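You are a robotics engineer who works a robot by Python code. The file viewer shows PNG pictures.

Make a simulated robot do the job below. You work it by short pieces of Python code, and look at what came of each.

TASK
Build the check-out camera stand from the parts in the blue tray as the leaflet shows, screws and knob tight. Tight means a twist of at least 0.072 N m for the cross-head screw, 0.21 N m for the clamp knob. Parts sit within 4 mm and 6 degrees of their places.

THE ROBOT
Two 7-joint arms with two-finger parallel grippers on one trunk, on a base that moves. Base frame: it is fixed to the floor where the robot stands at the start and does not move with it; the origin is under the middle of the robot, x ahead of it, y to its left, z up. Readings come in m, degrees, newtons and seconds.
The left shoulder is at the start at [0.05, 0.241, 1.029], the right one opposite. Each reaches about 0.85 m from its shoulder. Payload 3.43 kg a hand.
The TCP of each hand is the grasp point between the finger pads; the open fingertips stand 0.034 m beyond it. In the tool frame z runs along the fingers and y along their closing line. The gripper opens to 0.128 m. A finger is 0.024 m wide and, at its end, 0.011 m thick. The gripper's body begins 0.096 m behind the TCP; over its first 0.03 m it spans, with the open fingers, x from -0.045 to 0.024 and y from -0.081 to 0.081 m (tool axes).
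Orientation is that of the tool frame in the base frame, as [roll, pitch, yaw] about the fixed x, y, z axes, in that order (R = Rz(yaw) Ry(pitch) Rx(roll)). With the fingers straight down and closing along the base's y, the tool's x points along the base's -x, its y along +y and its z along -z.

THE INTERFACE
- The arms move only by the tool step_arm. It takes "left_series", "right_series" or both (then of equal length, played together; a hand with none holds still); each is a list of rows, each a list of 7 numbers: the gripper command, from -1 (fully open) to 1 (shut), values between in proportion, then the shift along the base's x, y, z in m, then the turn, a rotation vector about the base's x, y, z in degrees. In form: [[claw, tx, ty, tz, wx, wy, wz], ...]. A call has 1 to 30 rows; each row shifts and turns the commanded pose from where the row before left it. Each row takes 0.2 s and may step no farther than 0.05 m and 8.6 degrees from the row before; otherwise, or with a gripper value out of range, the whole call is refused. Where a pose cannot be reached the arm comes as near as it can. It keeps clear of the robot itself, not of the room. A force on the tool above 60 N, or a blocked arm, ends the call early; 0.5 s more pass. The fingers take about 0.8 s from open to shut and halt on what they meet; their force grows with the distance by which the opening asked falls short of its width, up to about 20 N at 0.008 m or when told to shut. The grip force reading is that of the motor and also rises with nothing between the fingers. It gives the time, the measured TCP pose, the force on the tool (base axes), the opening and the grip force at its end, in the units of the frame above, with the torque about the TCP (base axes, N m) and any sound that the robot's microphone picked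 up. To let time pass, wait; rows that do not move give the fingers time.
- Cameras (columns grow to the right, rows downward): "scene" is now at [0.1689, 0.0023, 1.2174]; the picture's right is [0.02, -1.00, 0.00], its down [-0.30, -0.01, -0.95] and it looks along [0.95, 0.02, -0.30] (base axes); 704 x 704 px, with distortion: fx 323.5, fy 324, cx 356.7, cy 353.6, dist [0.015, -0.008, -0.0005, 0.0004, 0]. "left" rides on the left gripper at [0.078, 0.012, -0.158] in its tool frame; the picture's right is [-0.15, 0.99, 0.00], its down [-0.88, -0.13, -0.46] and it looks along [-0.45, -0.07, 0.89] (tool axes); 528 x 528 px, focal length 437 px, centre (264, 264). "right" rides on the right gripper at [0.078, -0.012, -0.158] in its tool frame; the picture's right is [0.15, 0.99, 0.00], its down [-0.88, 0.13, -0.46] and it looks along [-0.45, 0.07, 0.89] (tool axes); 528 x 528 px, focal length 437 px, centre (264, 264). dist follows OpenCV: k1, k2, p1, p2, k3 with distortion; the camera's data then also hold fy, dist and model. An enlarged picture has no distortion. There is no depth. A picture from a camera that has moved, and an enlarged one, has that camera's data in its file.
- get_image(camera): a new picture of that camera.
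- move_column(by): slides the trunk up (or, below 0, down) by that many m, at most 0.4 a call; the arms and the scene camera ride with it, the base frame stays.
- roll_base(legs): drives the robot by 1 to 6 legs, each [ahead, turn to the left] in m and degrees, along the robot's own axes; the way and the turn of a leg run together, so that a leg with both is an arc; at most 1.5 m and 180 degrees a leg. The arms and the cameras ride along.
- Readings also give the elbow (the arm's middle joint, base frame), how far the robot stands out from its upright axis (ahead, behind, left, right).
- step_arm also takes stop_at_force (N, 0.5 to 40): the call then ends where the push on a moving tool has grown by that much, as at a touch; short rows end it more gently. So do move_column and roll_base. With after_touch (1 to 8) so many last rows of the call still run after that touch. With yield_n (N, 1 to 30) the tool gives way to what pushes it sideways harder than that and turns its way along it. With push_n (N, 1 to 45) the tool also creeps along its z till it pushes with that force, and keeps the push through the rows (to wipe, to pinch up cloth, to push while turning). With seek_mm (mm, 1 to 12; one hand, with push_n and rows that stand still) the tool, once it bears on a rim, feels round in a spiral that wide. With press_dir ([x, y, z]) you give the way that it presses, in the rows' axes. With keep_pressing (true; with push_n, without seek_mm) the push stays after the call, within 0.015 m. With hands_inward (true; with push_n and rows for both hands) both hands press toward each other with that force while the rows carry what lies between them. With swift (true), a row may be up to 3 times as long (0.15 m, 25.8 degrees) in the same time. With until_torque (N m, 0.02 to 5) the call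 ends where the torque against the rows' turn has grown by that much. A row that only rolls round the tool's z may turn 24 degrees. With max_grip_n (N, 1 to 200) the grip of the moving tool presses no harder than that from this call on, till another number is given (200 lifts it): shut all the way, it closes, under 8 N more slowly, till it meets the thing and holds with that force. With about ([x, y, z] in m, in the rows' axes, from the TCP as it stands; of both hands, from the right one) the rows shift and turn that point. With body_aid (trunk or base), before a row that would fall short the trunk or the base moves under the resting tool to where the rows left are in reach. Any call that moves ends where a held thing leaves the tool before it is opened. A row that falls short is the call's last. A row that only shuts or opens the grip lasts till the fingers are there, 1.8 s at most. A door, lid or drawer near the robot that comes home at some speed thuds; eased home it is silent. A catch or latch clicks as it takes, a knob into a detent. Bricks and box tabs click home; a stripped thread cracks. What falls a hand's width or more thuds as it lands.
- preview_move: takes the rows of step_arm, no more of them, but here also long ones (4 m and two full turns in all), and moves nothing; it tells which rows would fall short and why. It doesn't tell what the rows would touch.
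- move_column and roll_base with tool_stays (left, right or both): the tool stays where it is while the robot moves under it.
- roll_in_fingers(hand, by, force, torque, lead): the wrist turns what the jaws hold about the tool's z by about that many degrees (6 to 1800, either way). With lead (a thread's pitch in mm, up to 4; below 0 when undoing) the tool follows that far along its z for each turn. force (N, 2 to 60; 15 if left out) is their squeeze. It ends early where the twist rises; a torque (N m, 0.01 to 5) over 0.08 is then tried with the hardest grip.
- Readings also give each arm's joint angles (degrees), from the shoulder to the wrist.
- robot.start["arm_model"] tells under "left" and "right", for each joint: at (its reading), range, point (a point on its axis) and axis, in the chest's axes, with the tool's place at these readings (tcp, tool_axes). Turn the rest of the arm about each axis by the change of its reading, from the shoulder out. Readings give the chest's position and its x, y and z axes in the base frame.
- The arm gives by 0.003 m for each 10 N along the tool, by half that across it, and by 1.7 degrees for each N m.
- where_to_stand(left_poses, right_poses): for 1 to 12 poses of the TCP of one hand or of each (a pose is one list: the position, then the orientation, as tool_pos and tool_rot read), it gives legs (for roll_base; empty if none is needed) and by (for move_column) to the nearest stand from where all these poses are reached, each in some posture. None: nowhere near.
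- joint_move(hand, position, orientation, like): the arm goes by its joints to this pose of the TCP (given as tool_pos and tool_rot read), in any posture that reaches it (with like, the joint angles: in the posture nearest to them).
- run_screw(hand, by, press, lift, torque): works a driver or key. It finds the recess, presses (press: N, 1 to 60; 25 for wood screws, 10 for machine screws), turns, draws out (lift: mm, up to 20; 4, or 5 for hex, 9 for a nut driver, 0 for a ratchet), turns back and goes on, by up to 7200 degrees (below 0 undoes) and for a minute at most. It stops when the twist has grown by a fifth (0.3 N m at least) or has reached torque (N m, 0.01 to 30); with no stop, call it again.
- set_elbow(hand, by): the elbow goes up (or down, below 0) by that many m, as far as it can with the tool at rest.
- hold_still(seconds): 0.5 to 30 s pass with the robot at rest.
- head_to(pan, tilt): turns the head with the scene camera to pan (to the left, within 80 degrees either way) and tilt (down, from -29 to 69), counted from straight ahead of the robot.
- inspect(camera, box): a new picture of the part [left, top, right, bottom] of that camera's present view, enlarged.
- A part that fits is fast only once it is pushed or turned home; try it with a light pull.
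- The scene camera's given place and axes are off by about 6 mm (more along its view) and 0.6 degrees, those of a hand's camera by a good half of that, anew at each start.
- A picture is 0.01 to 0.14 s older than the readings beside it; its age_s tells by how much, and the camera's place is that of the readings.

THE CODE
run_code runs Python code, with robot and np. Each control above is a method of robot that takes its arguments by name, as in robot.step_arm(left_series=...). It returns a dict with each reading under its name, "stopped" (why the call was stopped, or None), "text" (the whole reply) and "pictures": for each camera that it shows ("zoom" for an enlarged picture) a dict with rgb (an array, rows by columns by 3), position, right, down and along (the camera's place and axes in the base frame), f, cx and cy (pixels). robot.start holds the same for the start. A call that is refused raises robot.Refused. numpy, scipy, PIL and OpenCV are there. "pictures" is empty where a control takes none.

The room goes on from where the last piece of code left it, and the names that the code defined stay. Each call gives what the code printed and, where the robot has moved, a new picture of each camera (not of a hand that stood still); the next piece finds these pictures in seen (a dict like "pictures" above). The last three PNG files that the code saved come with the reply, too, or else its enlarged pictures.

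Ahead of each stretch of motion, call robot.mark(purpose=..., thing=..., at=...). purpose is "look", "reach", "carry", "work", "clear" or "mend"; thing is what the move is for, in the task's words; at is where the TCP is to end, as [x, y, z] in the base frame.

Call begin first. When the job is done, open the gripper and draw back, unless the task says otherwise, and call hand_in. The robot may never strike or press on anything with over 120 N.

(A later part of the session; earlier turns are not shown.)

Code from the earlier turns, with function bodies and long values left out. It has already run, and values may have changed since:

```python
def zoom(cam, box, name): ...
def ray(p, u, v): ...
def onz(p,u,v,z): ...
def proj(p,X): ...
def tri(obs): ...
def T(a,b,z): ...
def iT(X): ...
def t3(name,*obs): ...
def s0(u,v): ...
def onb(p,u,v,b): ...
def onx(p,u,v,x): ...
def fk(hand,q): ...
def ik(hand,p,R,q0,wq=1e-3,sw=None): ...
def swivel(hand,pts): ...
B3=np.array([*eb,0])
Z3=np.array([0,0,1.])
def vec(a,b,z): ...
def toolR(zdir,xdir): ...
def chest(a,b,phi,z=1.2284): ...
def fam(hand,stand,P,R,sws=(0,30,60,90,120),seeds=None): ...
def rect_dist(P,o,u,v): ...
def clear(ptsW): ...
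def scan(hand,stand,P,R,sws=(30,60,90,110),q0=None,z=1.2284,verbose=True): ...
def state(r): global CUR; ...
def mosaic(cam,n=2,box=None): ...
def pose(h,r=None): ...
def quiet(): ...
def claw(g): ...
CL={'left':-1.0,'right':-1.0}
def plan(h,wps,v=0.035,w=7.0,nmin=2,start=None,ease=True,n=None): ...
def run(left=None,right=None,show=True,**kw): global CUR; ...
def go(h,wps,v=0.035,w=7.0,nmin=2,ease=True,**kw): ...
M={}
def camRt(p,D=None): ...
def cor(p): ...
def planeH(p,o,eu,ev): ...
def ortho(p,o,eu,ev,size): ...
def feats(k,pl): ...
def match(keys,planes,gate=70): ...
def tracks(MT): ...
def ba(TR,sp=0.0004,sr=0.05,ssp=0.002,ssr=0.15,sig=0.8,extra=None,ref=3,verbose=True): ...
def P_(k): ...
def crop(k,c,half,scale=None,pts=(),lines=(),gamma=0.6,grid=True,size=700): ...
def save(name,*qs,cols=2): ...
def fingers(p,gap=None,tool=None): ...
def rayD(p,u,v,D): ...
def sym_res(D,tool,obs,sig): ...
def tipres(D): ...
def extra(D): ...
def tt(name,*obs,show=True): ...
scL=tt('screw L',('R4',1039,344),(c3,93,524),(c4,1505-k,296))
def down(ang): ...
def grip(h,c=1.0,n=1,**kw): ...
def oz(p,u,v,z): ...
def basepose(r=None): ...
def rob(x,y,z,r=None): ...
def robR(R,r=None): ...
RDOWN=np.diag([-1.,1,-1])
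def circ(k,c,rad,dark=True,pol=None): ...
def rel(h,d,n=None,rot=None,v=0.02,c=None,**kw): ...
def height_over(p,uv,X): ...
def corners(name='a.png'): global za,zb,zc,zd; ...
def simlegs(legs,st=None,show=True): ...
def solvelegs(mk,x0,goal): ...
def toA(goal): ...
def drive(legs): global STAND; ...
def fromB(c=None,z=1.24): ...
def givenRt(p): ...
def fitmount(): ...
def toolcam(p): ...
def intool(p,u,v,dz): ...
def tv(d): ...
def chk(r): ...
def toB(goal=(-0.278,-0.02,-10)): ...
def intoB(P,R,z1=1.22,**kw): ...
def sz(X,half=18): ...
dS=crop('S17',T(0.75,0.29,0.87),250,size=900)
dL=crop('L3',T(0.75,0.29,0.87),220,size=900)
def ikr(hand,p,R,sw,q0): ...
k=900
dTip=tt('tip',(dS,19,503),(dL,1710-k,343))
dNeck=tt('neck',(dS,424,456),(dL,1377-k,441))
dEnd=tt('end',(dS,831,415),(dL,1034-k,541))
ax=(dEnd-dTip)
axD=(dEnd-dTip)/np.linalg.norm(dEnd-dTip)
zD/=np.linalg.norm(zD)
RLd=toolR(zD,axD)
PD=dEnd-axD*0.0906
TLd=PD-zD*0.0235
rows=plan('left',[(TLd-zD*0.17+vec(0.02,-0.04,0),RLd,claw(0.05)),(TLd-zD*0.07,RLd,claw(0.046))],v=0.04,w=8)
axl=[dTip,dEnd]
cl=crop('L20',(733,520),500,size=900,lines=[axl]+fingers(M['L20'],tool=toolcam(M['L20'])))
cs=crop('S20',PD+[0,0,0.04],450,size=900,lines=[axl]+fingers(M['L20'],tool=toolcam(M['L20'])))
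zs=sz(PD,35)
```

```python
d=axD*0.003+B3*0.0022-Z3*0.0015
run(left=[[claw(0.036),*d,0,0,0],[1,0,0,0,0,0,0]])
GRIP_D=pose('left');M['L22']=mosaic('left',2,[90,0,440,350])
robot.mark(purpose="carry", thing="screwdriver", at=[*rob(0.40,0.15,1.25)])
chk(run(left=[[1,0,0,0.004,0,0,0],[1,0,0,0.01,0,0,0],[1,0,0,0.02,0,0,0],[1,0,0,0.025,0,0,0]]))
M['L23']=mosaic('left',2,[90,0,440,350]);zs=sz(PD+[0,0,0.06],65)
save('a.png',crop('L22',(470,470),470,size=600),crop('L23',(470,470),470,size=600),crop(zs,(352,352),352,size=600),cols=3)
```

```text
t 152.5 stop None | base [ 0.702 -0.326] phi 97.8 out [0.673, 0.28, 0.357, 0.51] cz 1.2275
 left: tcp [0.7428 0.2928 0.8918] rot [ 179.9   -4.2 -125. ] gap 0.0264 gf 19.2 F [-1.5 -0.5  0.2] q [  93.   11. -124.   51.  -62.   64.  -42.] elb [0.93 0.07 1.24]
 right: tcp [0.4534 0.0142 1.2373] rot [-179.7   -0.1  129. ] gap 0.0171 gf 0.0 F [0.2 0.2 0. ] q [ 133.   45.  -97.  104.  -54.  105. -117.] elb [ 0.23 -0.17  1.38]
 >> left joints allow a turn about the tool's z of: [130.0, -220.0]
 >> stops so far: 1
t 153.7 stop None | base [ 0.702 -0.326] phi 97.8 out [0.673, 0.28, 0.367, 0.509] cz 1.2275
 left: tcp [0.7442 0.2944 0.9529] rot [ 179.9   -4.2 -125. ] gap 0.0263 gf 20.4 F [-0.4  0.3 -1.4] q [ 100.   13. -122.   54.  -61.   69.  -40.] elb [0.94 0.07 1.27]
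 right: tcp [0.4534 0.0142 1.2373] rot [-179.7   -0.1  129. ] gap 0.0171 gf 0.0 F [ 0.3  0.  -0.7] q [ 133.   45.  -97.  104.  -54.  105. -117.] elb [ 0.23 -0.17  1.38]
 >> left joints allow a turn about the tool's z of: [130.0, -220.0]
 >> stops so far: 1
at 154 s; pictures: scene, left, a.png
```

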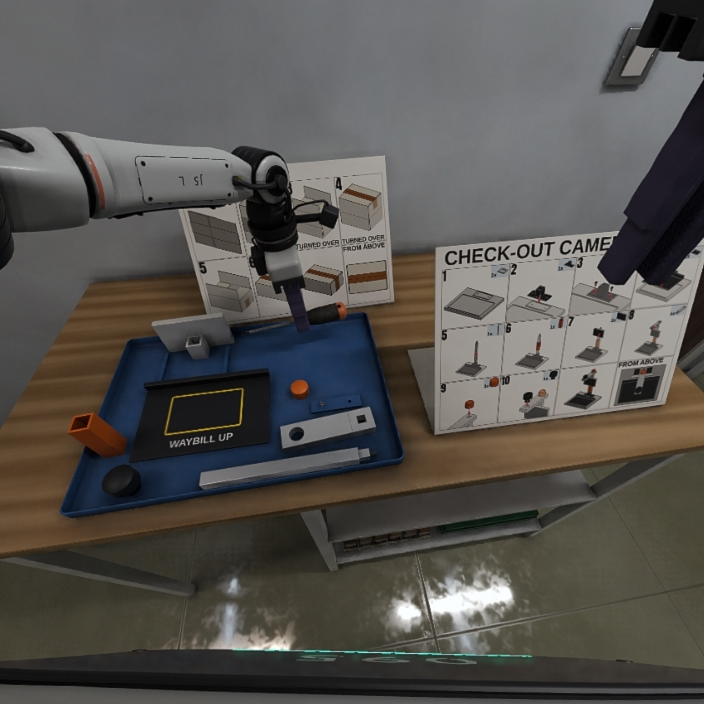

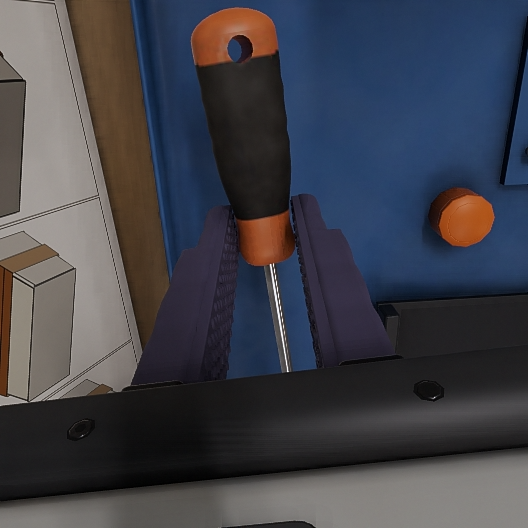

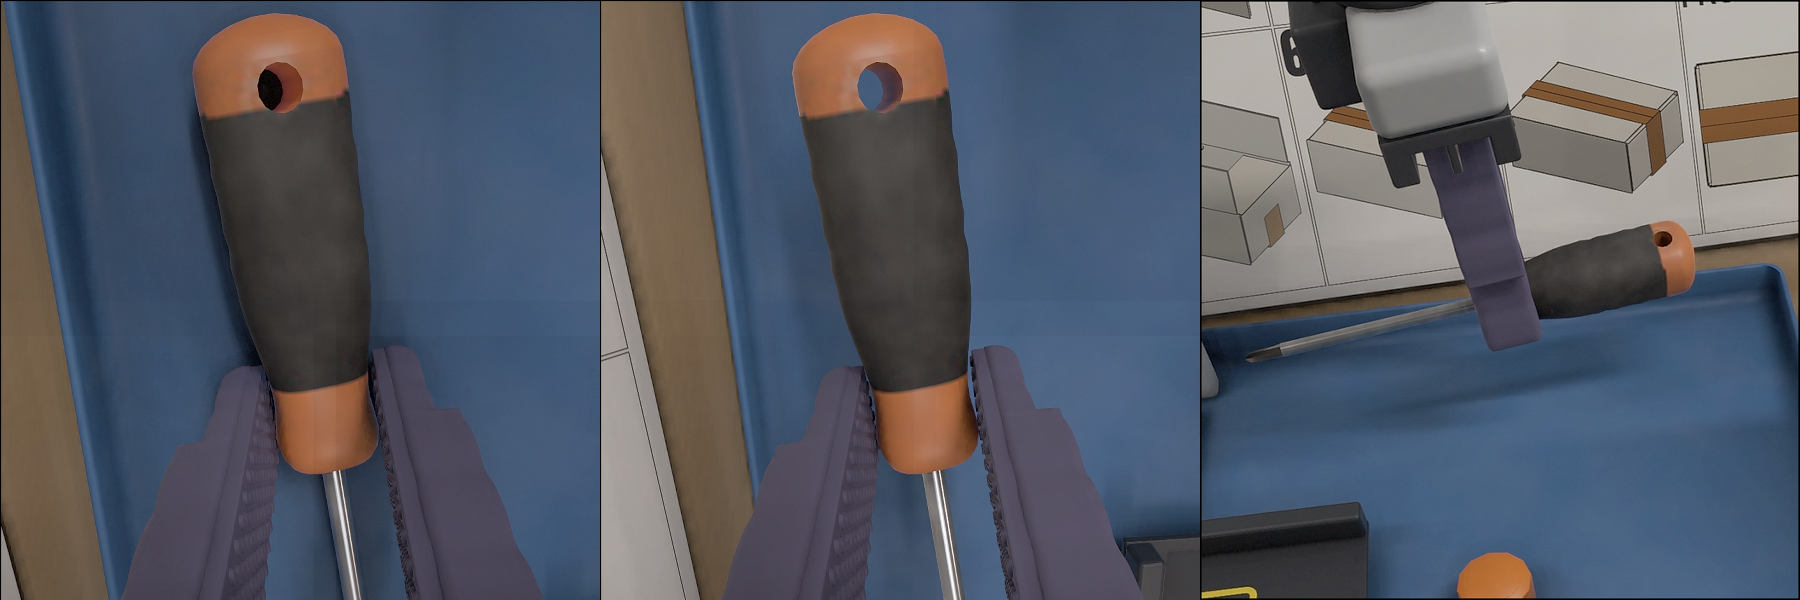

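```python
s_=np.sqrt(.5)
RLh=toolR([0,-s_,-s_],[0,-s_,s_]);RRh=toolR([0,s_,-s_],[-1,0,0])
robot.mark(purpose="reach", thing="second cross-head screw", at=[*T(0.7163,0.1412,0.8944)])
lrows=plan('left',[(T(0.79,0.25,1.06),None,None),(rob(0.38,0.33,1.22),robR(RLh),None)],v=0.04,w=7)
rrows=[[claw(0.018),0,0,0,0,0,0]]*5+plan('right',[(T(0.69,0.12,1.07),down(0),claw(0.018)),(T(0.7163,0.1412,0.925),None,None)],v=0.04)
chk(run(left=lrows,right=rrows))
zr=mosaic('right',1,[225,165,305,245]);czr=crop(zr,(264,264),264,size=700,gamma=0.6,pts=[scL]);zs=sz(scL,20)
save('a.png',czr,crop(zs,(352,352),352,size=700,gamma=0.6,pts=[scL]))
```

```text
t 158.0 stop None | base [ 0.702 -0.326] phi 97.8 out [0.506, 0.28, 0.6, 0.297] cz 1.2314
 left: tcp [0.9739 0.0968 1.2173] rot [ 179.9  -44.7 -140.8] gap 0.0263 gf 20.0 F [ 0.6 -0.3 -1.5] q [ 132.   81. -110.   95.  -38.   96.  -65.] elb [ 1.22 -0.15  1.27]
 right: tcp [0.7143 0.1425 0.9234] rot [179.9  -0.2 136.9] gap 0.0171 gf 0.1 F [-0.3 -0.4  0.1] q [  96.   -6. -112.   70.  -76.   71. -115.] elb [0.47 0.   1.26]
 >> left joints allow a turn about the tool's z of: [110.0, -240.0]
 >> right joints allow a turn about the tool's z of: [240.0, -50.0]
 >> stops so far: 1
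at 158 s; pictures: scene, right, left, a.png
```

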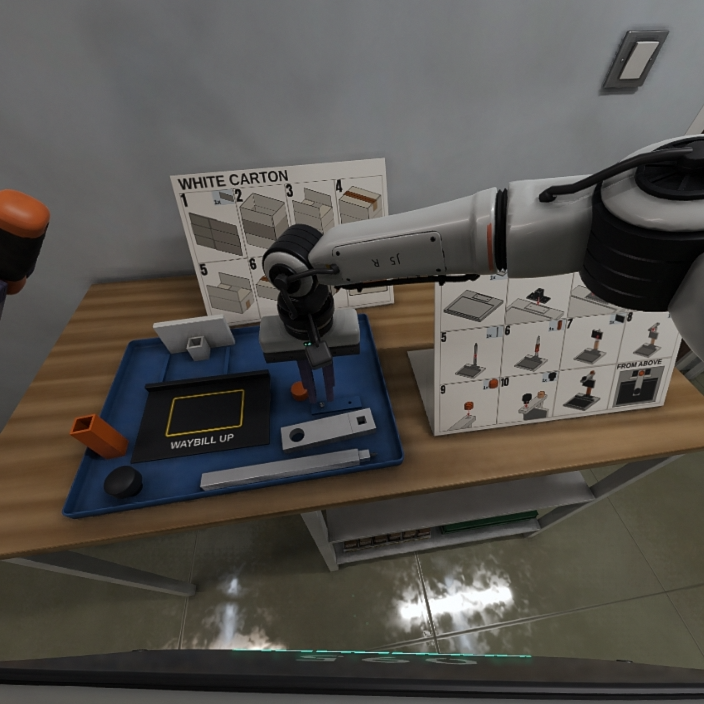

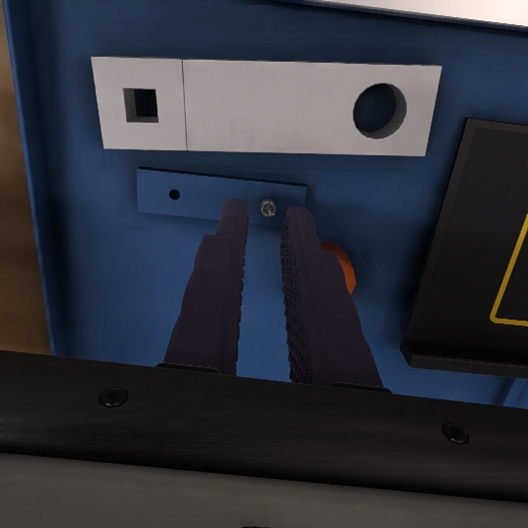

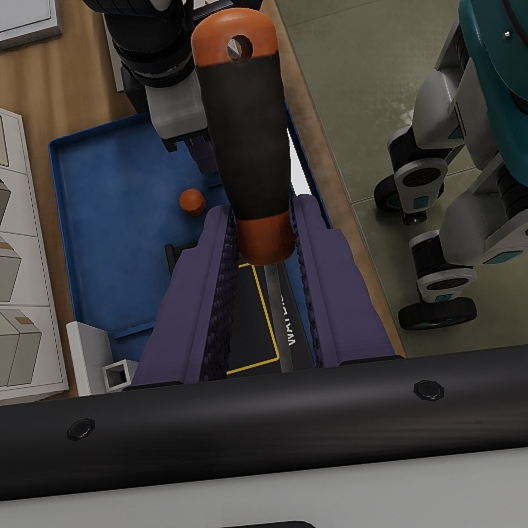

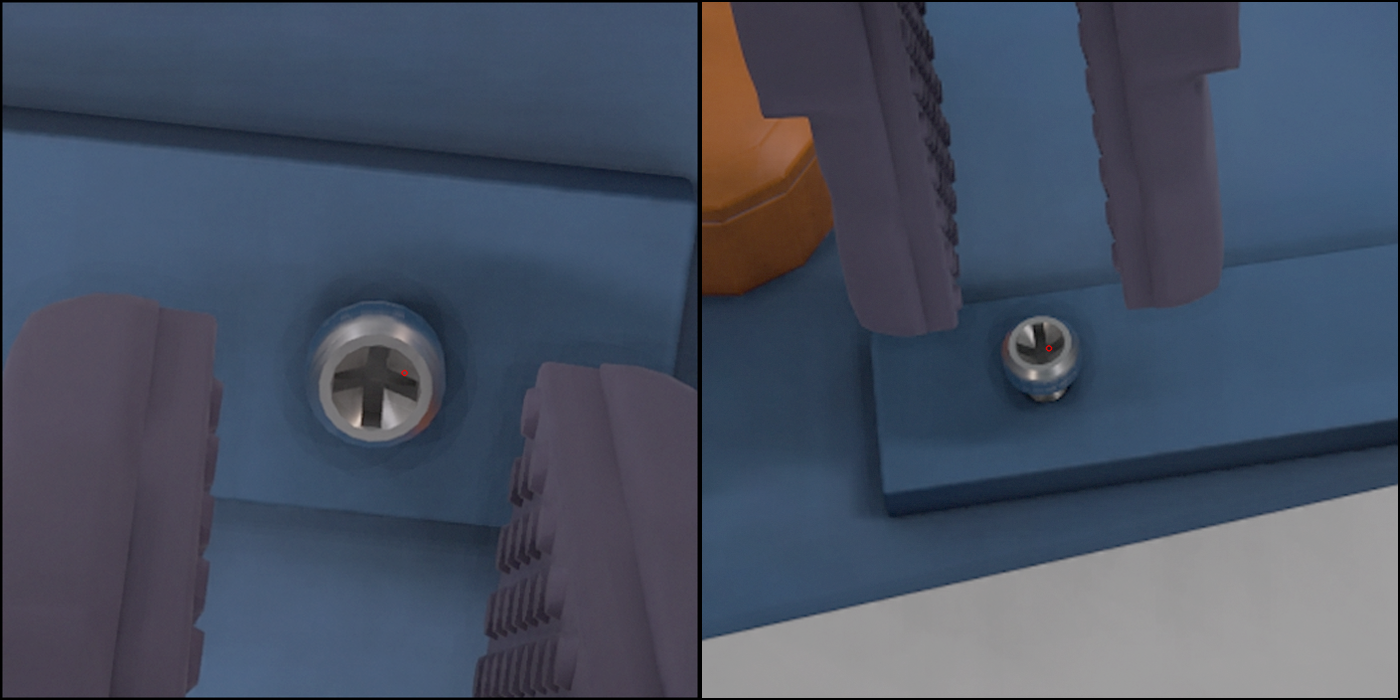

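```python
zt=CUR['right_tool_pos'][2]
d=intool(czr,375,387,0.8683-zt);print(tv(d))
c=CL['right']
run(right=[[c,d[0]*0.7,d[1]*0.7,-0.012,0,0,0],[c,0,0,-0.01,0,0,0],[c,0,0,-0.005,0,0,0],[c,0,0,0.8950-zt+0.027,0,0,0]])
zr=mosaic('right',1,[225,185,305,265]);czr=crop(zr,(264,264),264,size=700,gamma=0.6);zs=sz(scL,20)
save('a.png',czr,crop(zs,(352,352),352,size=700,gamma=0.6))
```

```text
[ 0.0016 -0.0009 -0.0551]
t 159.1 stop None | base [ 0.702 -0.326] phi 97.8 out [0.504, 0.28, 0.599, 0.298] cz 1.2313
 left: tcp [0.9739 0.0969 1.2176] rot [ 179.8  -44.6 -140.9] gap 0.0263 gf 20.0 F [ 0.3  0.3 -0.4] q [ 132.   81. -110.   95.  -38.   96.  -65.] elb [ 1.22 -0.15  1.27]
 right: tcp [0.7171 0.1404 0.8963] rot [179.9  -0.2 136.9] gap 0.0171 gf 0.1 F [ 0.2 -0.6  0.1] q [  93.   -7. -114.   68.  -78.   69. -115.] elb [0.47 0.   1.24]
 >> right joints allow a turn about the tool's z of: [240.0, -50.0]
 >> stops so far: 1
at 159 s; pictures: scene, right, a.png
```

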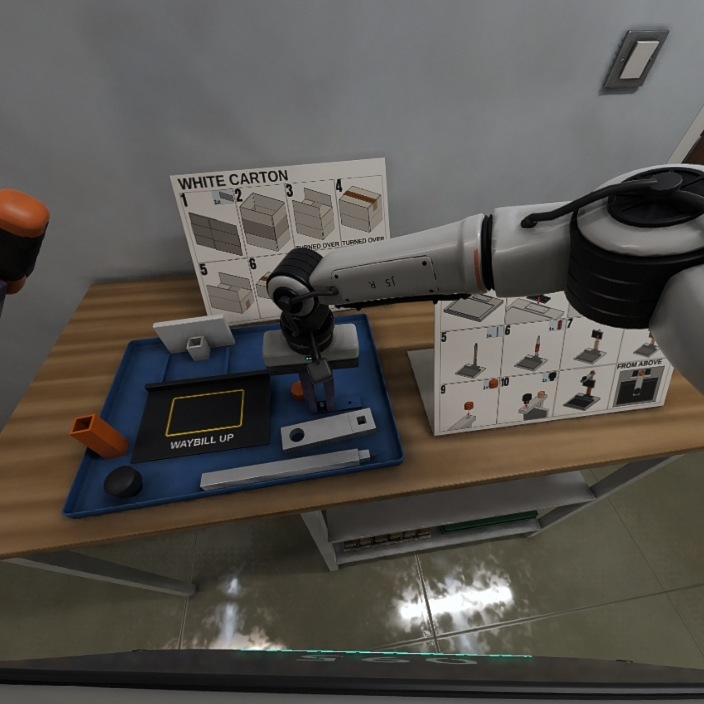

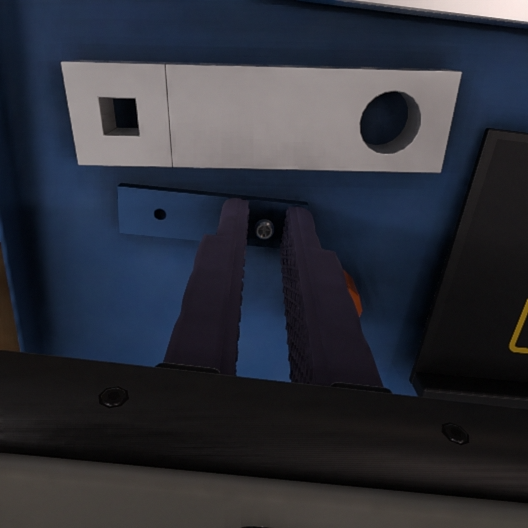

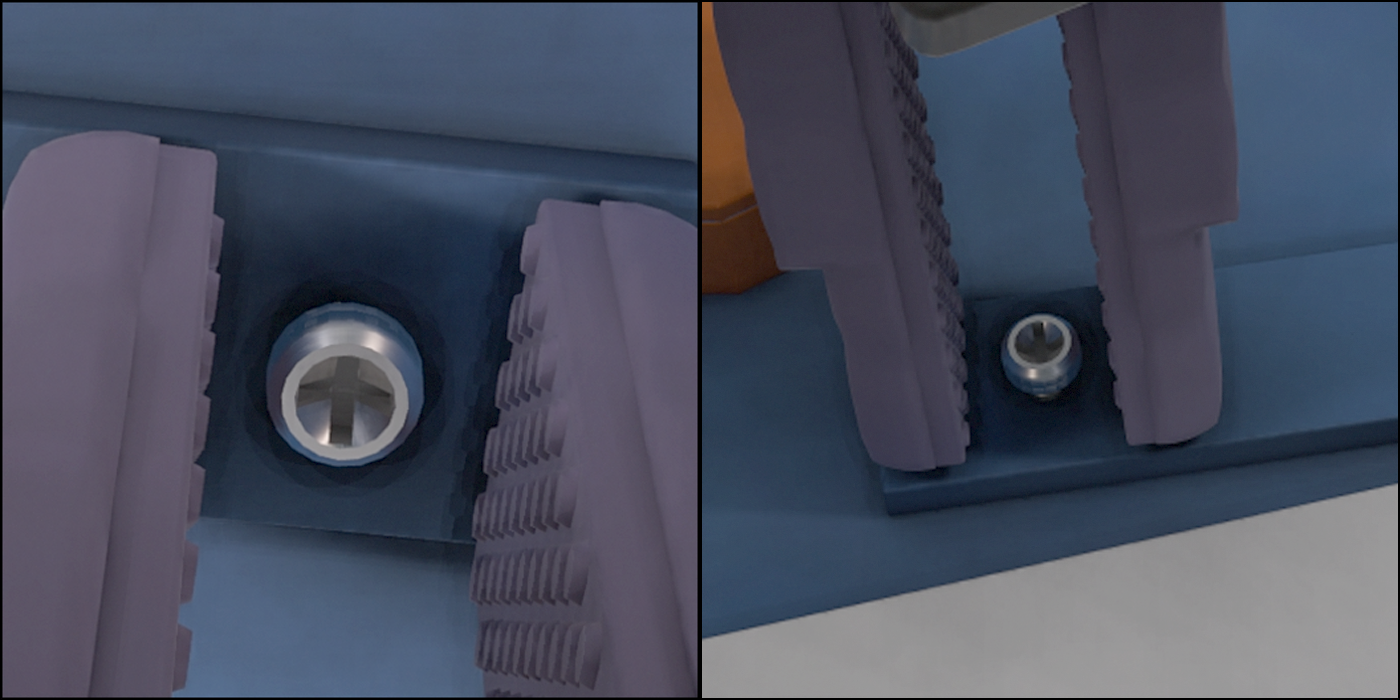

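```python
run(right=[[claw(0.012),*vec(-0.0005,0,-0.0003),0,0,0],[1,0,0,0,0,0,0]],show=False)
print(CUR['right_finger_gap'],CUR['right_grasp_force'],CUR['right_tool_pos'])
robot.mark(purpose="carry", thing="second cross-head screw", at=[*T(0.2215,0.517,0.908)])
chk(run(right=[[1,0,0,0.003,0,0,0],[1,0,0,0.006,0,0,0],[1,0,0,0.012,0,0,0],[1,0,0,0.015,0,0,0]]))
zr=mosaic('right',1,[225,185,305,265]);zs=sz(scL+[0,0,0.03],20)
save('a.png',crop(zr,(264,264),264,size=600,gamma=0.6),crop(zs,(352,352),352,size=600,gamma=0.6))
```

```text
0.0084 20.4 [1.1439, 0.4926, 0.8965]
t 161.6 stop None | base [ 0.702 -0.326] phi 97.8 out [0.506, 0.28, 0.599, 0.297] cz 1.2313
 left: tcp [0.9739 0.0969 1.2175] rot [ 179.8  -44.6 -140.8] gap 0.0263 gf 20.1 F [-0.3  0.4 -0.7] q [ 132.   81. -110.   95.  -38.   96.  -65.] elb [ 1.22 -0.15  1.27]
 right: tcp [0.7159 0.1423 0.9347] rot [179.9  -0.2 136.9] gap 0.0083 gf 20.3 F [-0.4  0.2  1. ] q [  96.   -6. -111.   70.  -76.   72. -115.] elb [ 0.46 -0.    1.26]
 >> right joints allow a turn about the tool's z of: [230.0, -50.0]
 >> stops so far: 1
at 162 s; pictures: scene, right, a.png
```

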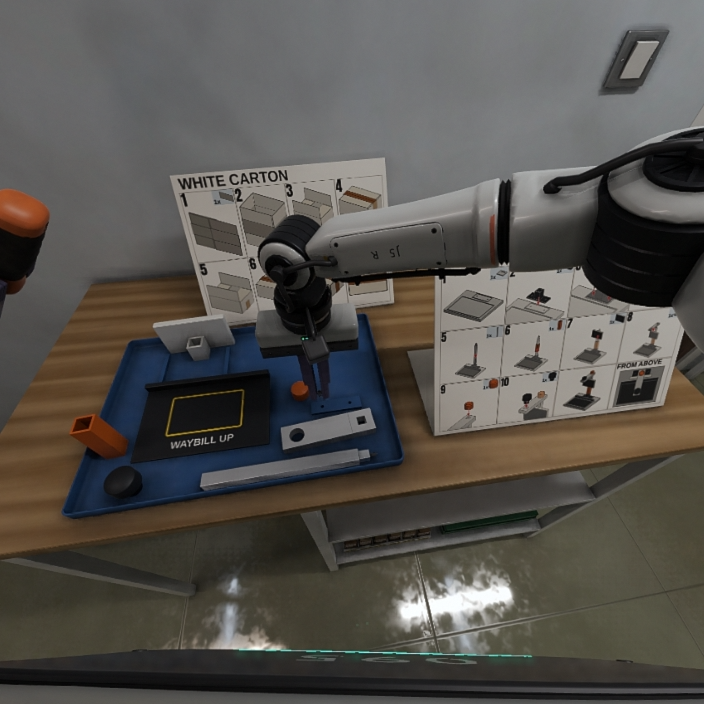

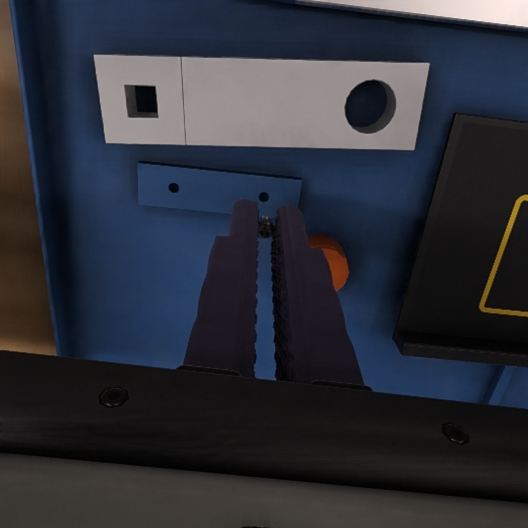

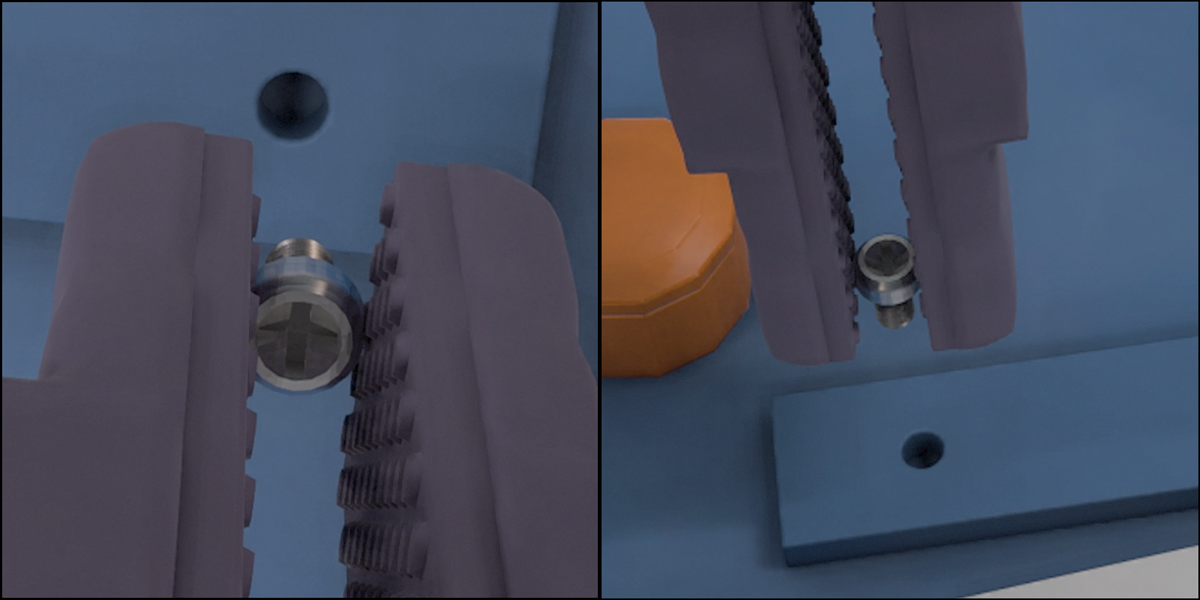

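```python
rrows=plan('right',[(T(0.69,0.12,1.07),None,None),(rob(0.37,-0.2,1.24),robR(RDOWN),None)],v=0.04)
lrows=[[1,0,0,0,0,0,0]]*(len(rrows)-6)+plan('left',[(rob(0.42,0.14,1.19),robR(RLh),None)],v=0.04)
chk(run(left=lrows,right=rrows,show=False))
toB()
robot.head_to(pan=-58,tilt=38)
intoB(T(0.2215,0.518,0.925),down(0.6))
zr=mosaic('right',1,[225,175,305,255]);zs=sz(T(0.2215,0.518,0.885))
czr=crop(zr,(264,264),264,size=800,gamma=0.45);czs=crop(zs,(352,352),352,size=800,gamma=0.5)
save('a.png',czr,czs)
```

```text
[[-0.18, 97.8], [-0.3954, 0.0], [-0.7867, 80.0]]
  -> 0.597 -0.446 -0.0 min dist 0.311
  -> 0.202 -0.446 -0.0 min dist 0.311
  -> -0.353 0.02 -80.0 min dist 0.311
t 175.6 stop None | base [-0.353  0.03 ] phi -80.3 out [0.485, 0.28, 0.57, 0.511] cz 1.2294
 left: tcp [-0.422  -0.4064  1.1904] rot [-179.4  -45.    37.3] gap 0.0263 gf 19.7 F [ 0.3  0.6 -0.8] q [ 126.   60. -110.  107.  -37.   65.  -52.] elb [-0.82 -0.24  1.32]
 right: tcp [-0.0954 -0.298   1.2376] rot [-179.7    0.1  -52.2] gap 0.0083 gf 20.1 F [ 1.2  0.4 -0.2] q [ 133.   45.  -97.  105.  -54.  105. -117.] elb [ 0.12 -0.12  1.39]
 >> stops so far: 1
 >> cut short: leg 1, 3
[[-0.0313, 0.0], [0.1211, -70.3]]
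  -> -0.358 0.061 -80.3 min dist 0.371
  -> -0.278 -0.02 -10.0 min dist 0.296
t 179.6 stop None | base [-0.277 -0.015] phi -9.1 out [0.484, 0.28, 0.571, 0.511] cz 1.2284
 left: tcp [ 0.1134 -0.2259  1.1905] rot [-179.4  -45.1  -34.2] gap 0.0263 gf 20.0 F [ 0.7 -0.4 -1.2] q [ 126.   60. -110.  107.  -37.   65.  -52.] elb [-0.17 -0.55  1.32]
 right: tcp [0.1147 0.1206 1.2373] rot [-179.7    0.1 -123.6] gap 0.0083 gf 20.3 F [ 0.  -0.4 -0.3] q [ 133.   45.  -97.  105.  -54.  105. -117.] elb [0.01 0.39 1.38]
 >> stops so far: 1
t 185.5 stop None | base [-0.277 -0.015] phi -9.1 out [0.484, 0.28, 0.57, 0.657] cz 1.2303
 left: tcp [ 0.1138 -0.224   1.1924] rot [-179.5  -45.1  -34.2] gap 0.0263 gf 20.0 F [-0.3 -0.4 -0.2] q [ 125.   60. -110.  107.  -37.   65.  -52.] elb [-0.17 -0.55  1.32]
 right: tcp [0.221  0.5185 0.9248] rot [-179.9    0.1  136.7] gap 0.0083 gf 20.0 F [-0.4  0.3 -0.4] q [ 102.   79. -120.   71.  -82.   75.  -90.] elb [-0.07  0.49  1.23]
 >> right joints allow a turn about the tool's z of: [260.0, -80.0]
 >> stops so far: 1
at 185 s; pictures: scene, right, left, a.png
```

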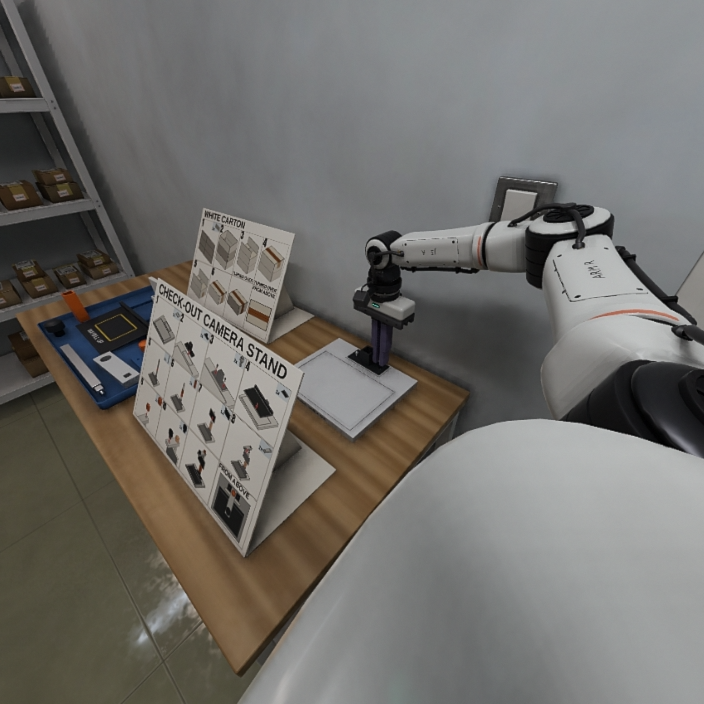

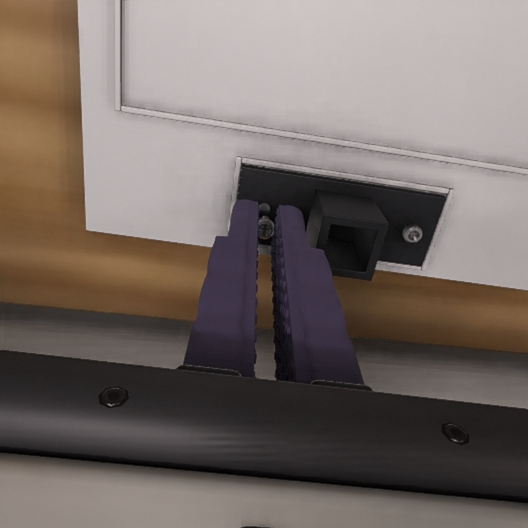

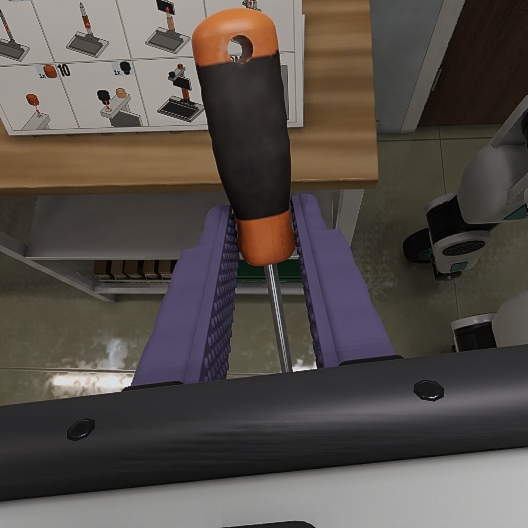

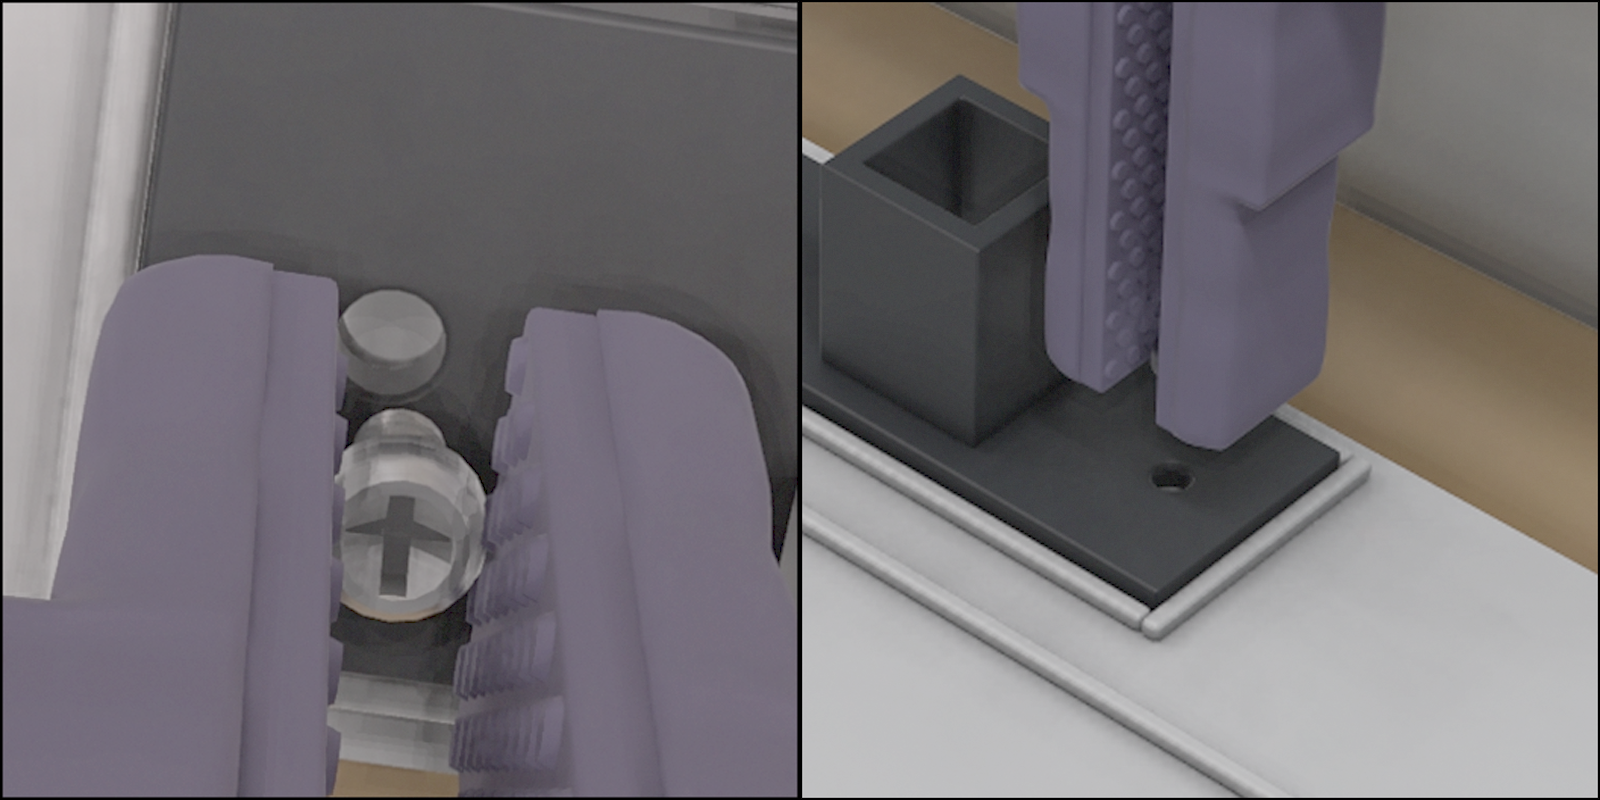

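```python
zt=CUR['right_tool_pos'][2]
hole=intool(czr,392,342,0.8724-zt);tip=intool(czr,400,452,-0.0405);d=hole-tip;print(tv(hole),tv(tip),tv(d))
run(right=[[1,d[0],d[1],-0.005,0,0,0],[1,0,0,-0.0035,0,0,0],[1,0,0,-0.0015,0,0,0]])
zr=mosaic('right',1,[225,175,305,255]);czr=crop(zr,(264,264),264,size=800,gamma=0.45)
save('a.png',czr)
```

```text
[-0.0007 -0.0017 -0.0524] [-0.0001 -0.0001 -0.0405] [-0.0006 -0.0016 -0.0119]
t 186.4 stop None | base [-0.277 -0.015] phi -9.1 out [0.484, 0.28, 0.57, 0.654] cz 1.2302
 left: tcp [ 0.1139 -0.2239  1.1923] rot [-179.5  -45.1  -34.2] gap 0.0263 gf 20.4 F [-0.2 -0.1 -0.7] q [ 125.   60. -110.  107.  -37.   65.  -52.] elb [-0.17 -0.55  1.32]
 right: tcp [0.2215 0.5166 0.9142] rot [-179.9    0.1  136.7] gap 0.0083 gf 20.1 F [-0.1 -0.4  0.3] q [ 101.   79. -120.   71.  -82.   73.  -90.] elb [-0.07  0.5   1.23]
 >> right joints allow a turn about the tool's z of: [260.0, -80.0]
 >> stops so far: 1
at 186 s; pictures: scene, right, a.png
```

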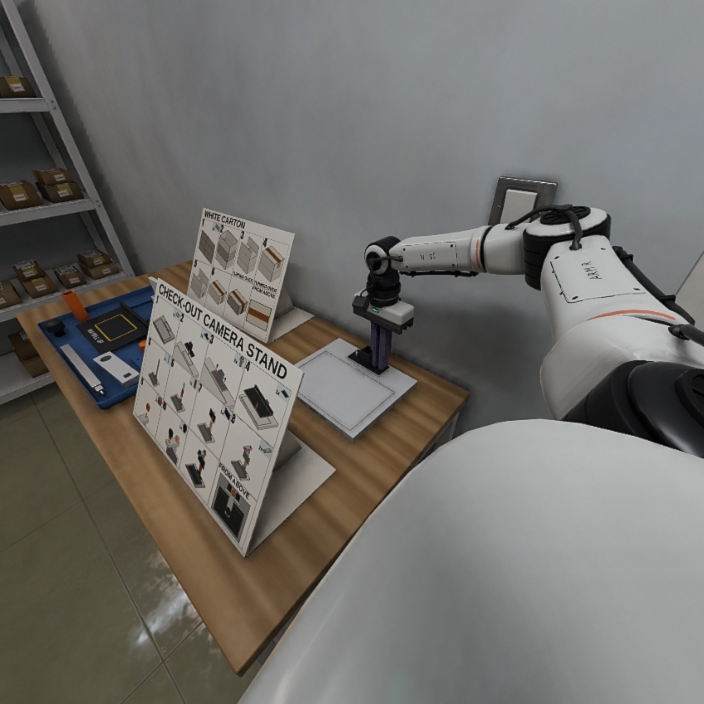

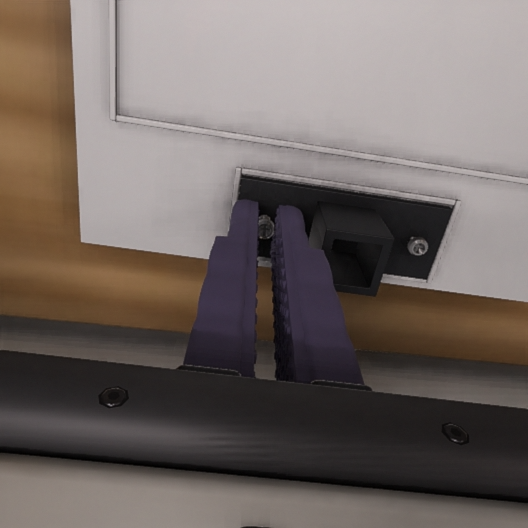

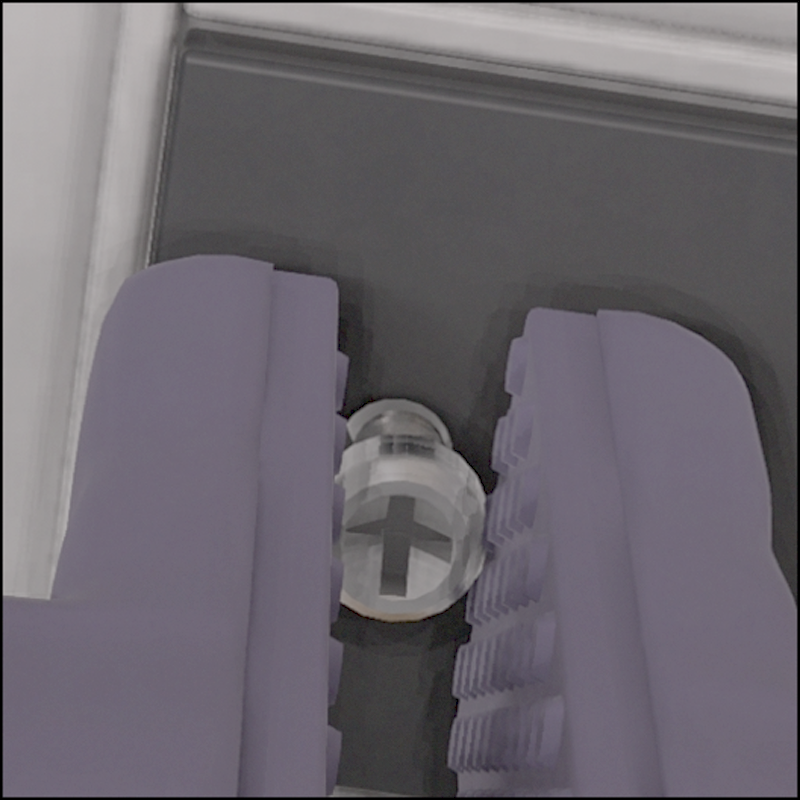

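```python
run(right=[[1,*vec(-0.0001,0.0003,-0.0005),0,0,0]]+[[1,0,0,-0.001,0,0,0]]*8,stop_at_force=2.5)
zr=mosaic('right',1,[225,175,305,255]);czr=crop(zr,(264,264),264,size=700,gamma=0.45)
zs=sz(T(0.2215,0.518,0.885));czs=crop(zs,(352,352),352,size=700,gamma=0.5)
save('a.png',czr,czs)
```

```text
t 188.1 stop stopped in row 6 (right hand): the force on the tool changed by as much as was asked; the commanded pose now lies on the row's line, as far along as the tool got | base [-0.277 -0.015] phi -9.1 out [0.484, 0.28, 0.57, 0.655] cz 1.2303
 left: tcp [ 0.1139 -0.2239  1.1923] rot [-179.5  -45.1  -34.2] gap 0.0263 gf 20.0 F [-0.3  0.6 -1.3] q [ 125.   60. -110.  107.  -37.   65.  -52.] elb [-0.17 -0.55  1.32]
 right: tcp [0.2214 0.5172 0.9108] rot [-179.9    0.1  136.7] gap 0.0083 gf 19.6 F [-0.9  0.4  0.7] q [ 100.   78. -120.   71.  -81.   72.  -90.] elb [-0.06  0.49  1.23]
 >> right joints allow a turn about the tool's z of: [260.0, -80.0]
 >> stops so far: 1
 >> stopped in row 6 (right hand): the force on the tool changed by as much as was asked; the commanded pose now lies on the row's line, as far along as the tool got
at 188 s; pictures: scene, right, a.png
```

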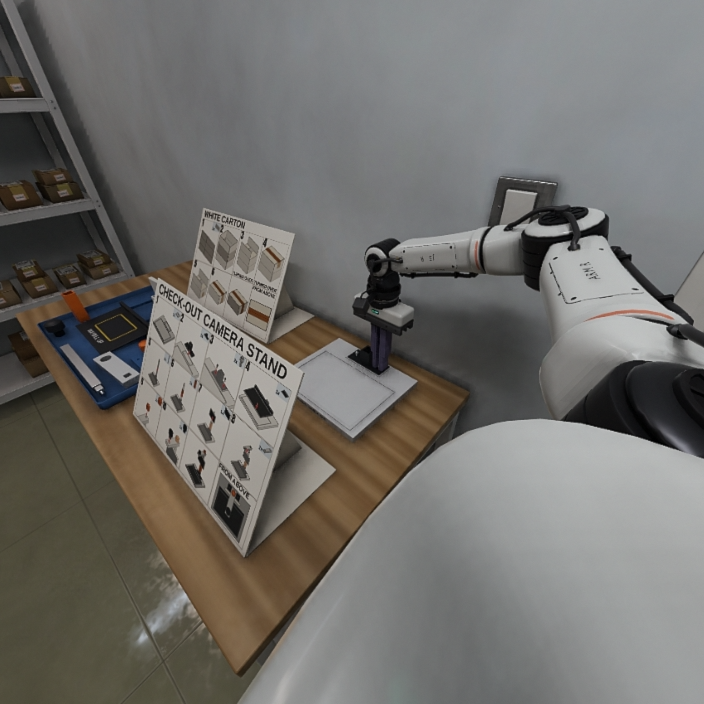

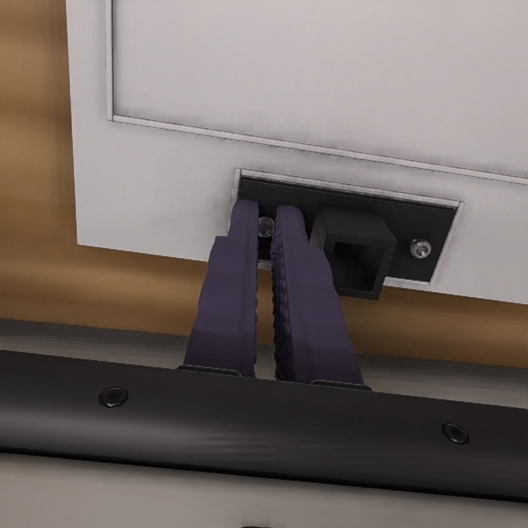

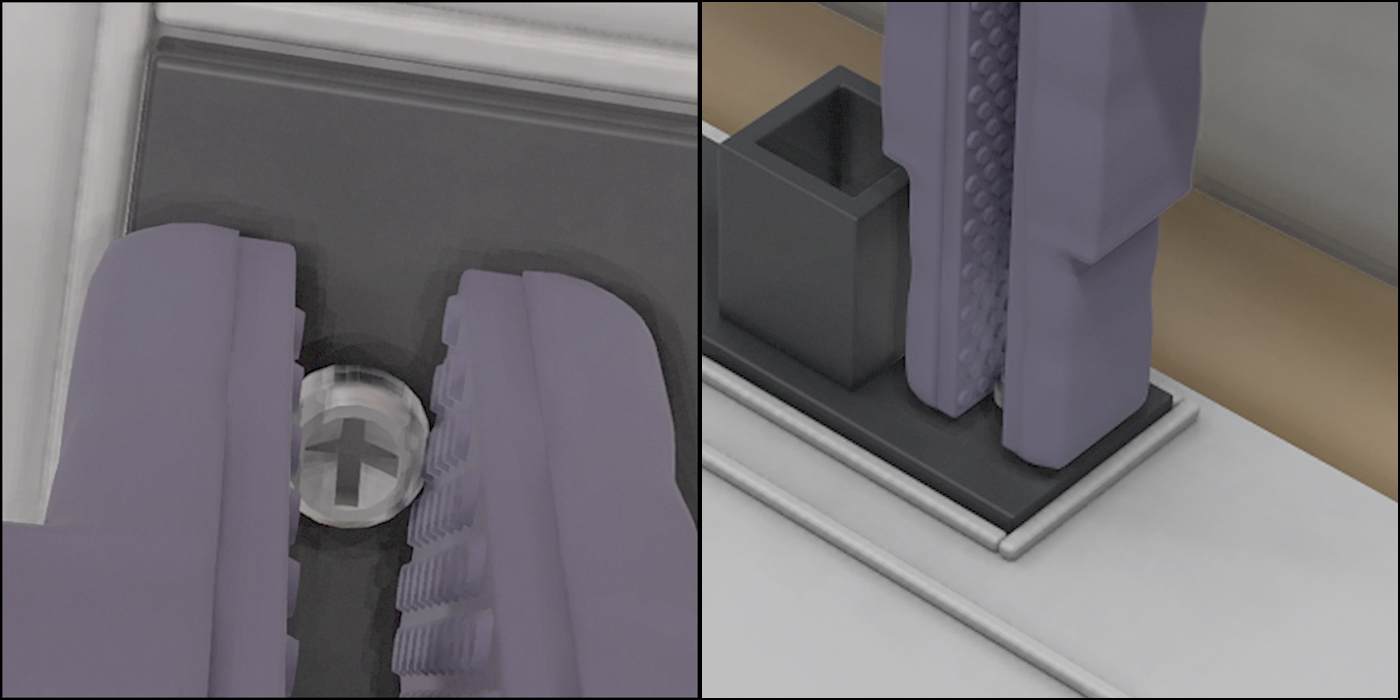

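```python
robot.mark(purpose="clear", thing="second cross-head screw", at=[*T(0.2215,0.517,0.96)])
c=claw(0.016)
run(right=[[c,0,0,0,0,0,0]],show=False)
run(right=[[c,0,0,0.005,0,0,0],[c,0,0,0.015,0,0,0],[c,0,0,0.025,0,0,0]])
M['R24']=mosaic('right',2,[200,120,460,250]);zs=sz(T(0.259,0.518,0.885),22);czs=crop(zs,(352,352),352,size=800,gamma=0.5)
c24=crop('R24',(500,260),500,size=1000,gamma=0.5)
save('a.png',c24['rgb'][240:760]);save('b.png',czs)
```

```text
t 190.0 stop None | base [-0.277 -0.015] phi -9.1 out [0.484, 0.28, 0.57, 0.655] cz 1.2302
 left: tcp [ 0.1139 -0.2239  1.1922] rot [-179.5  -45.1  -34.2] gap 0.0263 gf 20.2 F [-0.6  0.3 -0.1] q [ 125.   60. -110.  107.  -37.   65.  -52.] elb [-0.17 -0.55  1.32]
 right: tcp [0.2211 0.5159 0.9541] rot [-179.9    0.1  136.7] gap 0.0158 gf 0.0 F [ 0.4 -0.9  1.1] q [ 106.   80. -116.   73.  -84.   80.  -89.] elb [-0.08  0.5   1.24]
 >> right joints allow a turn about the tool's z of: [260.0, -80.0]
 >> stops so far: 1
at 190 s; pictures: scene, right, a.png, b.png
```

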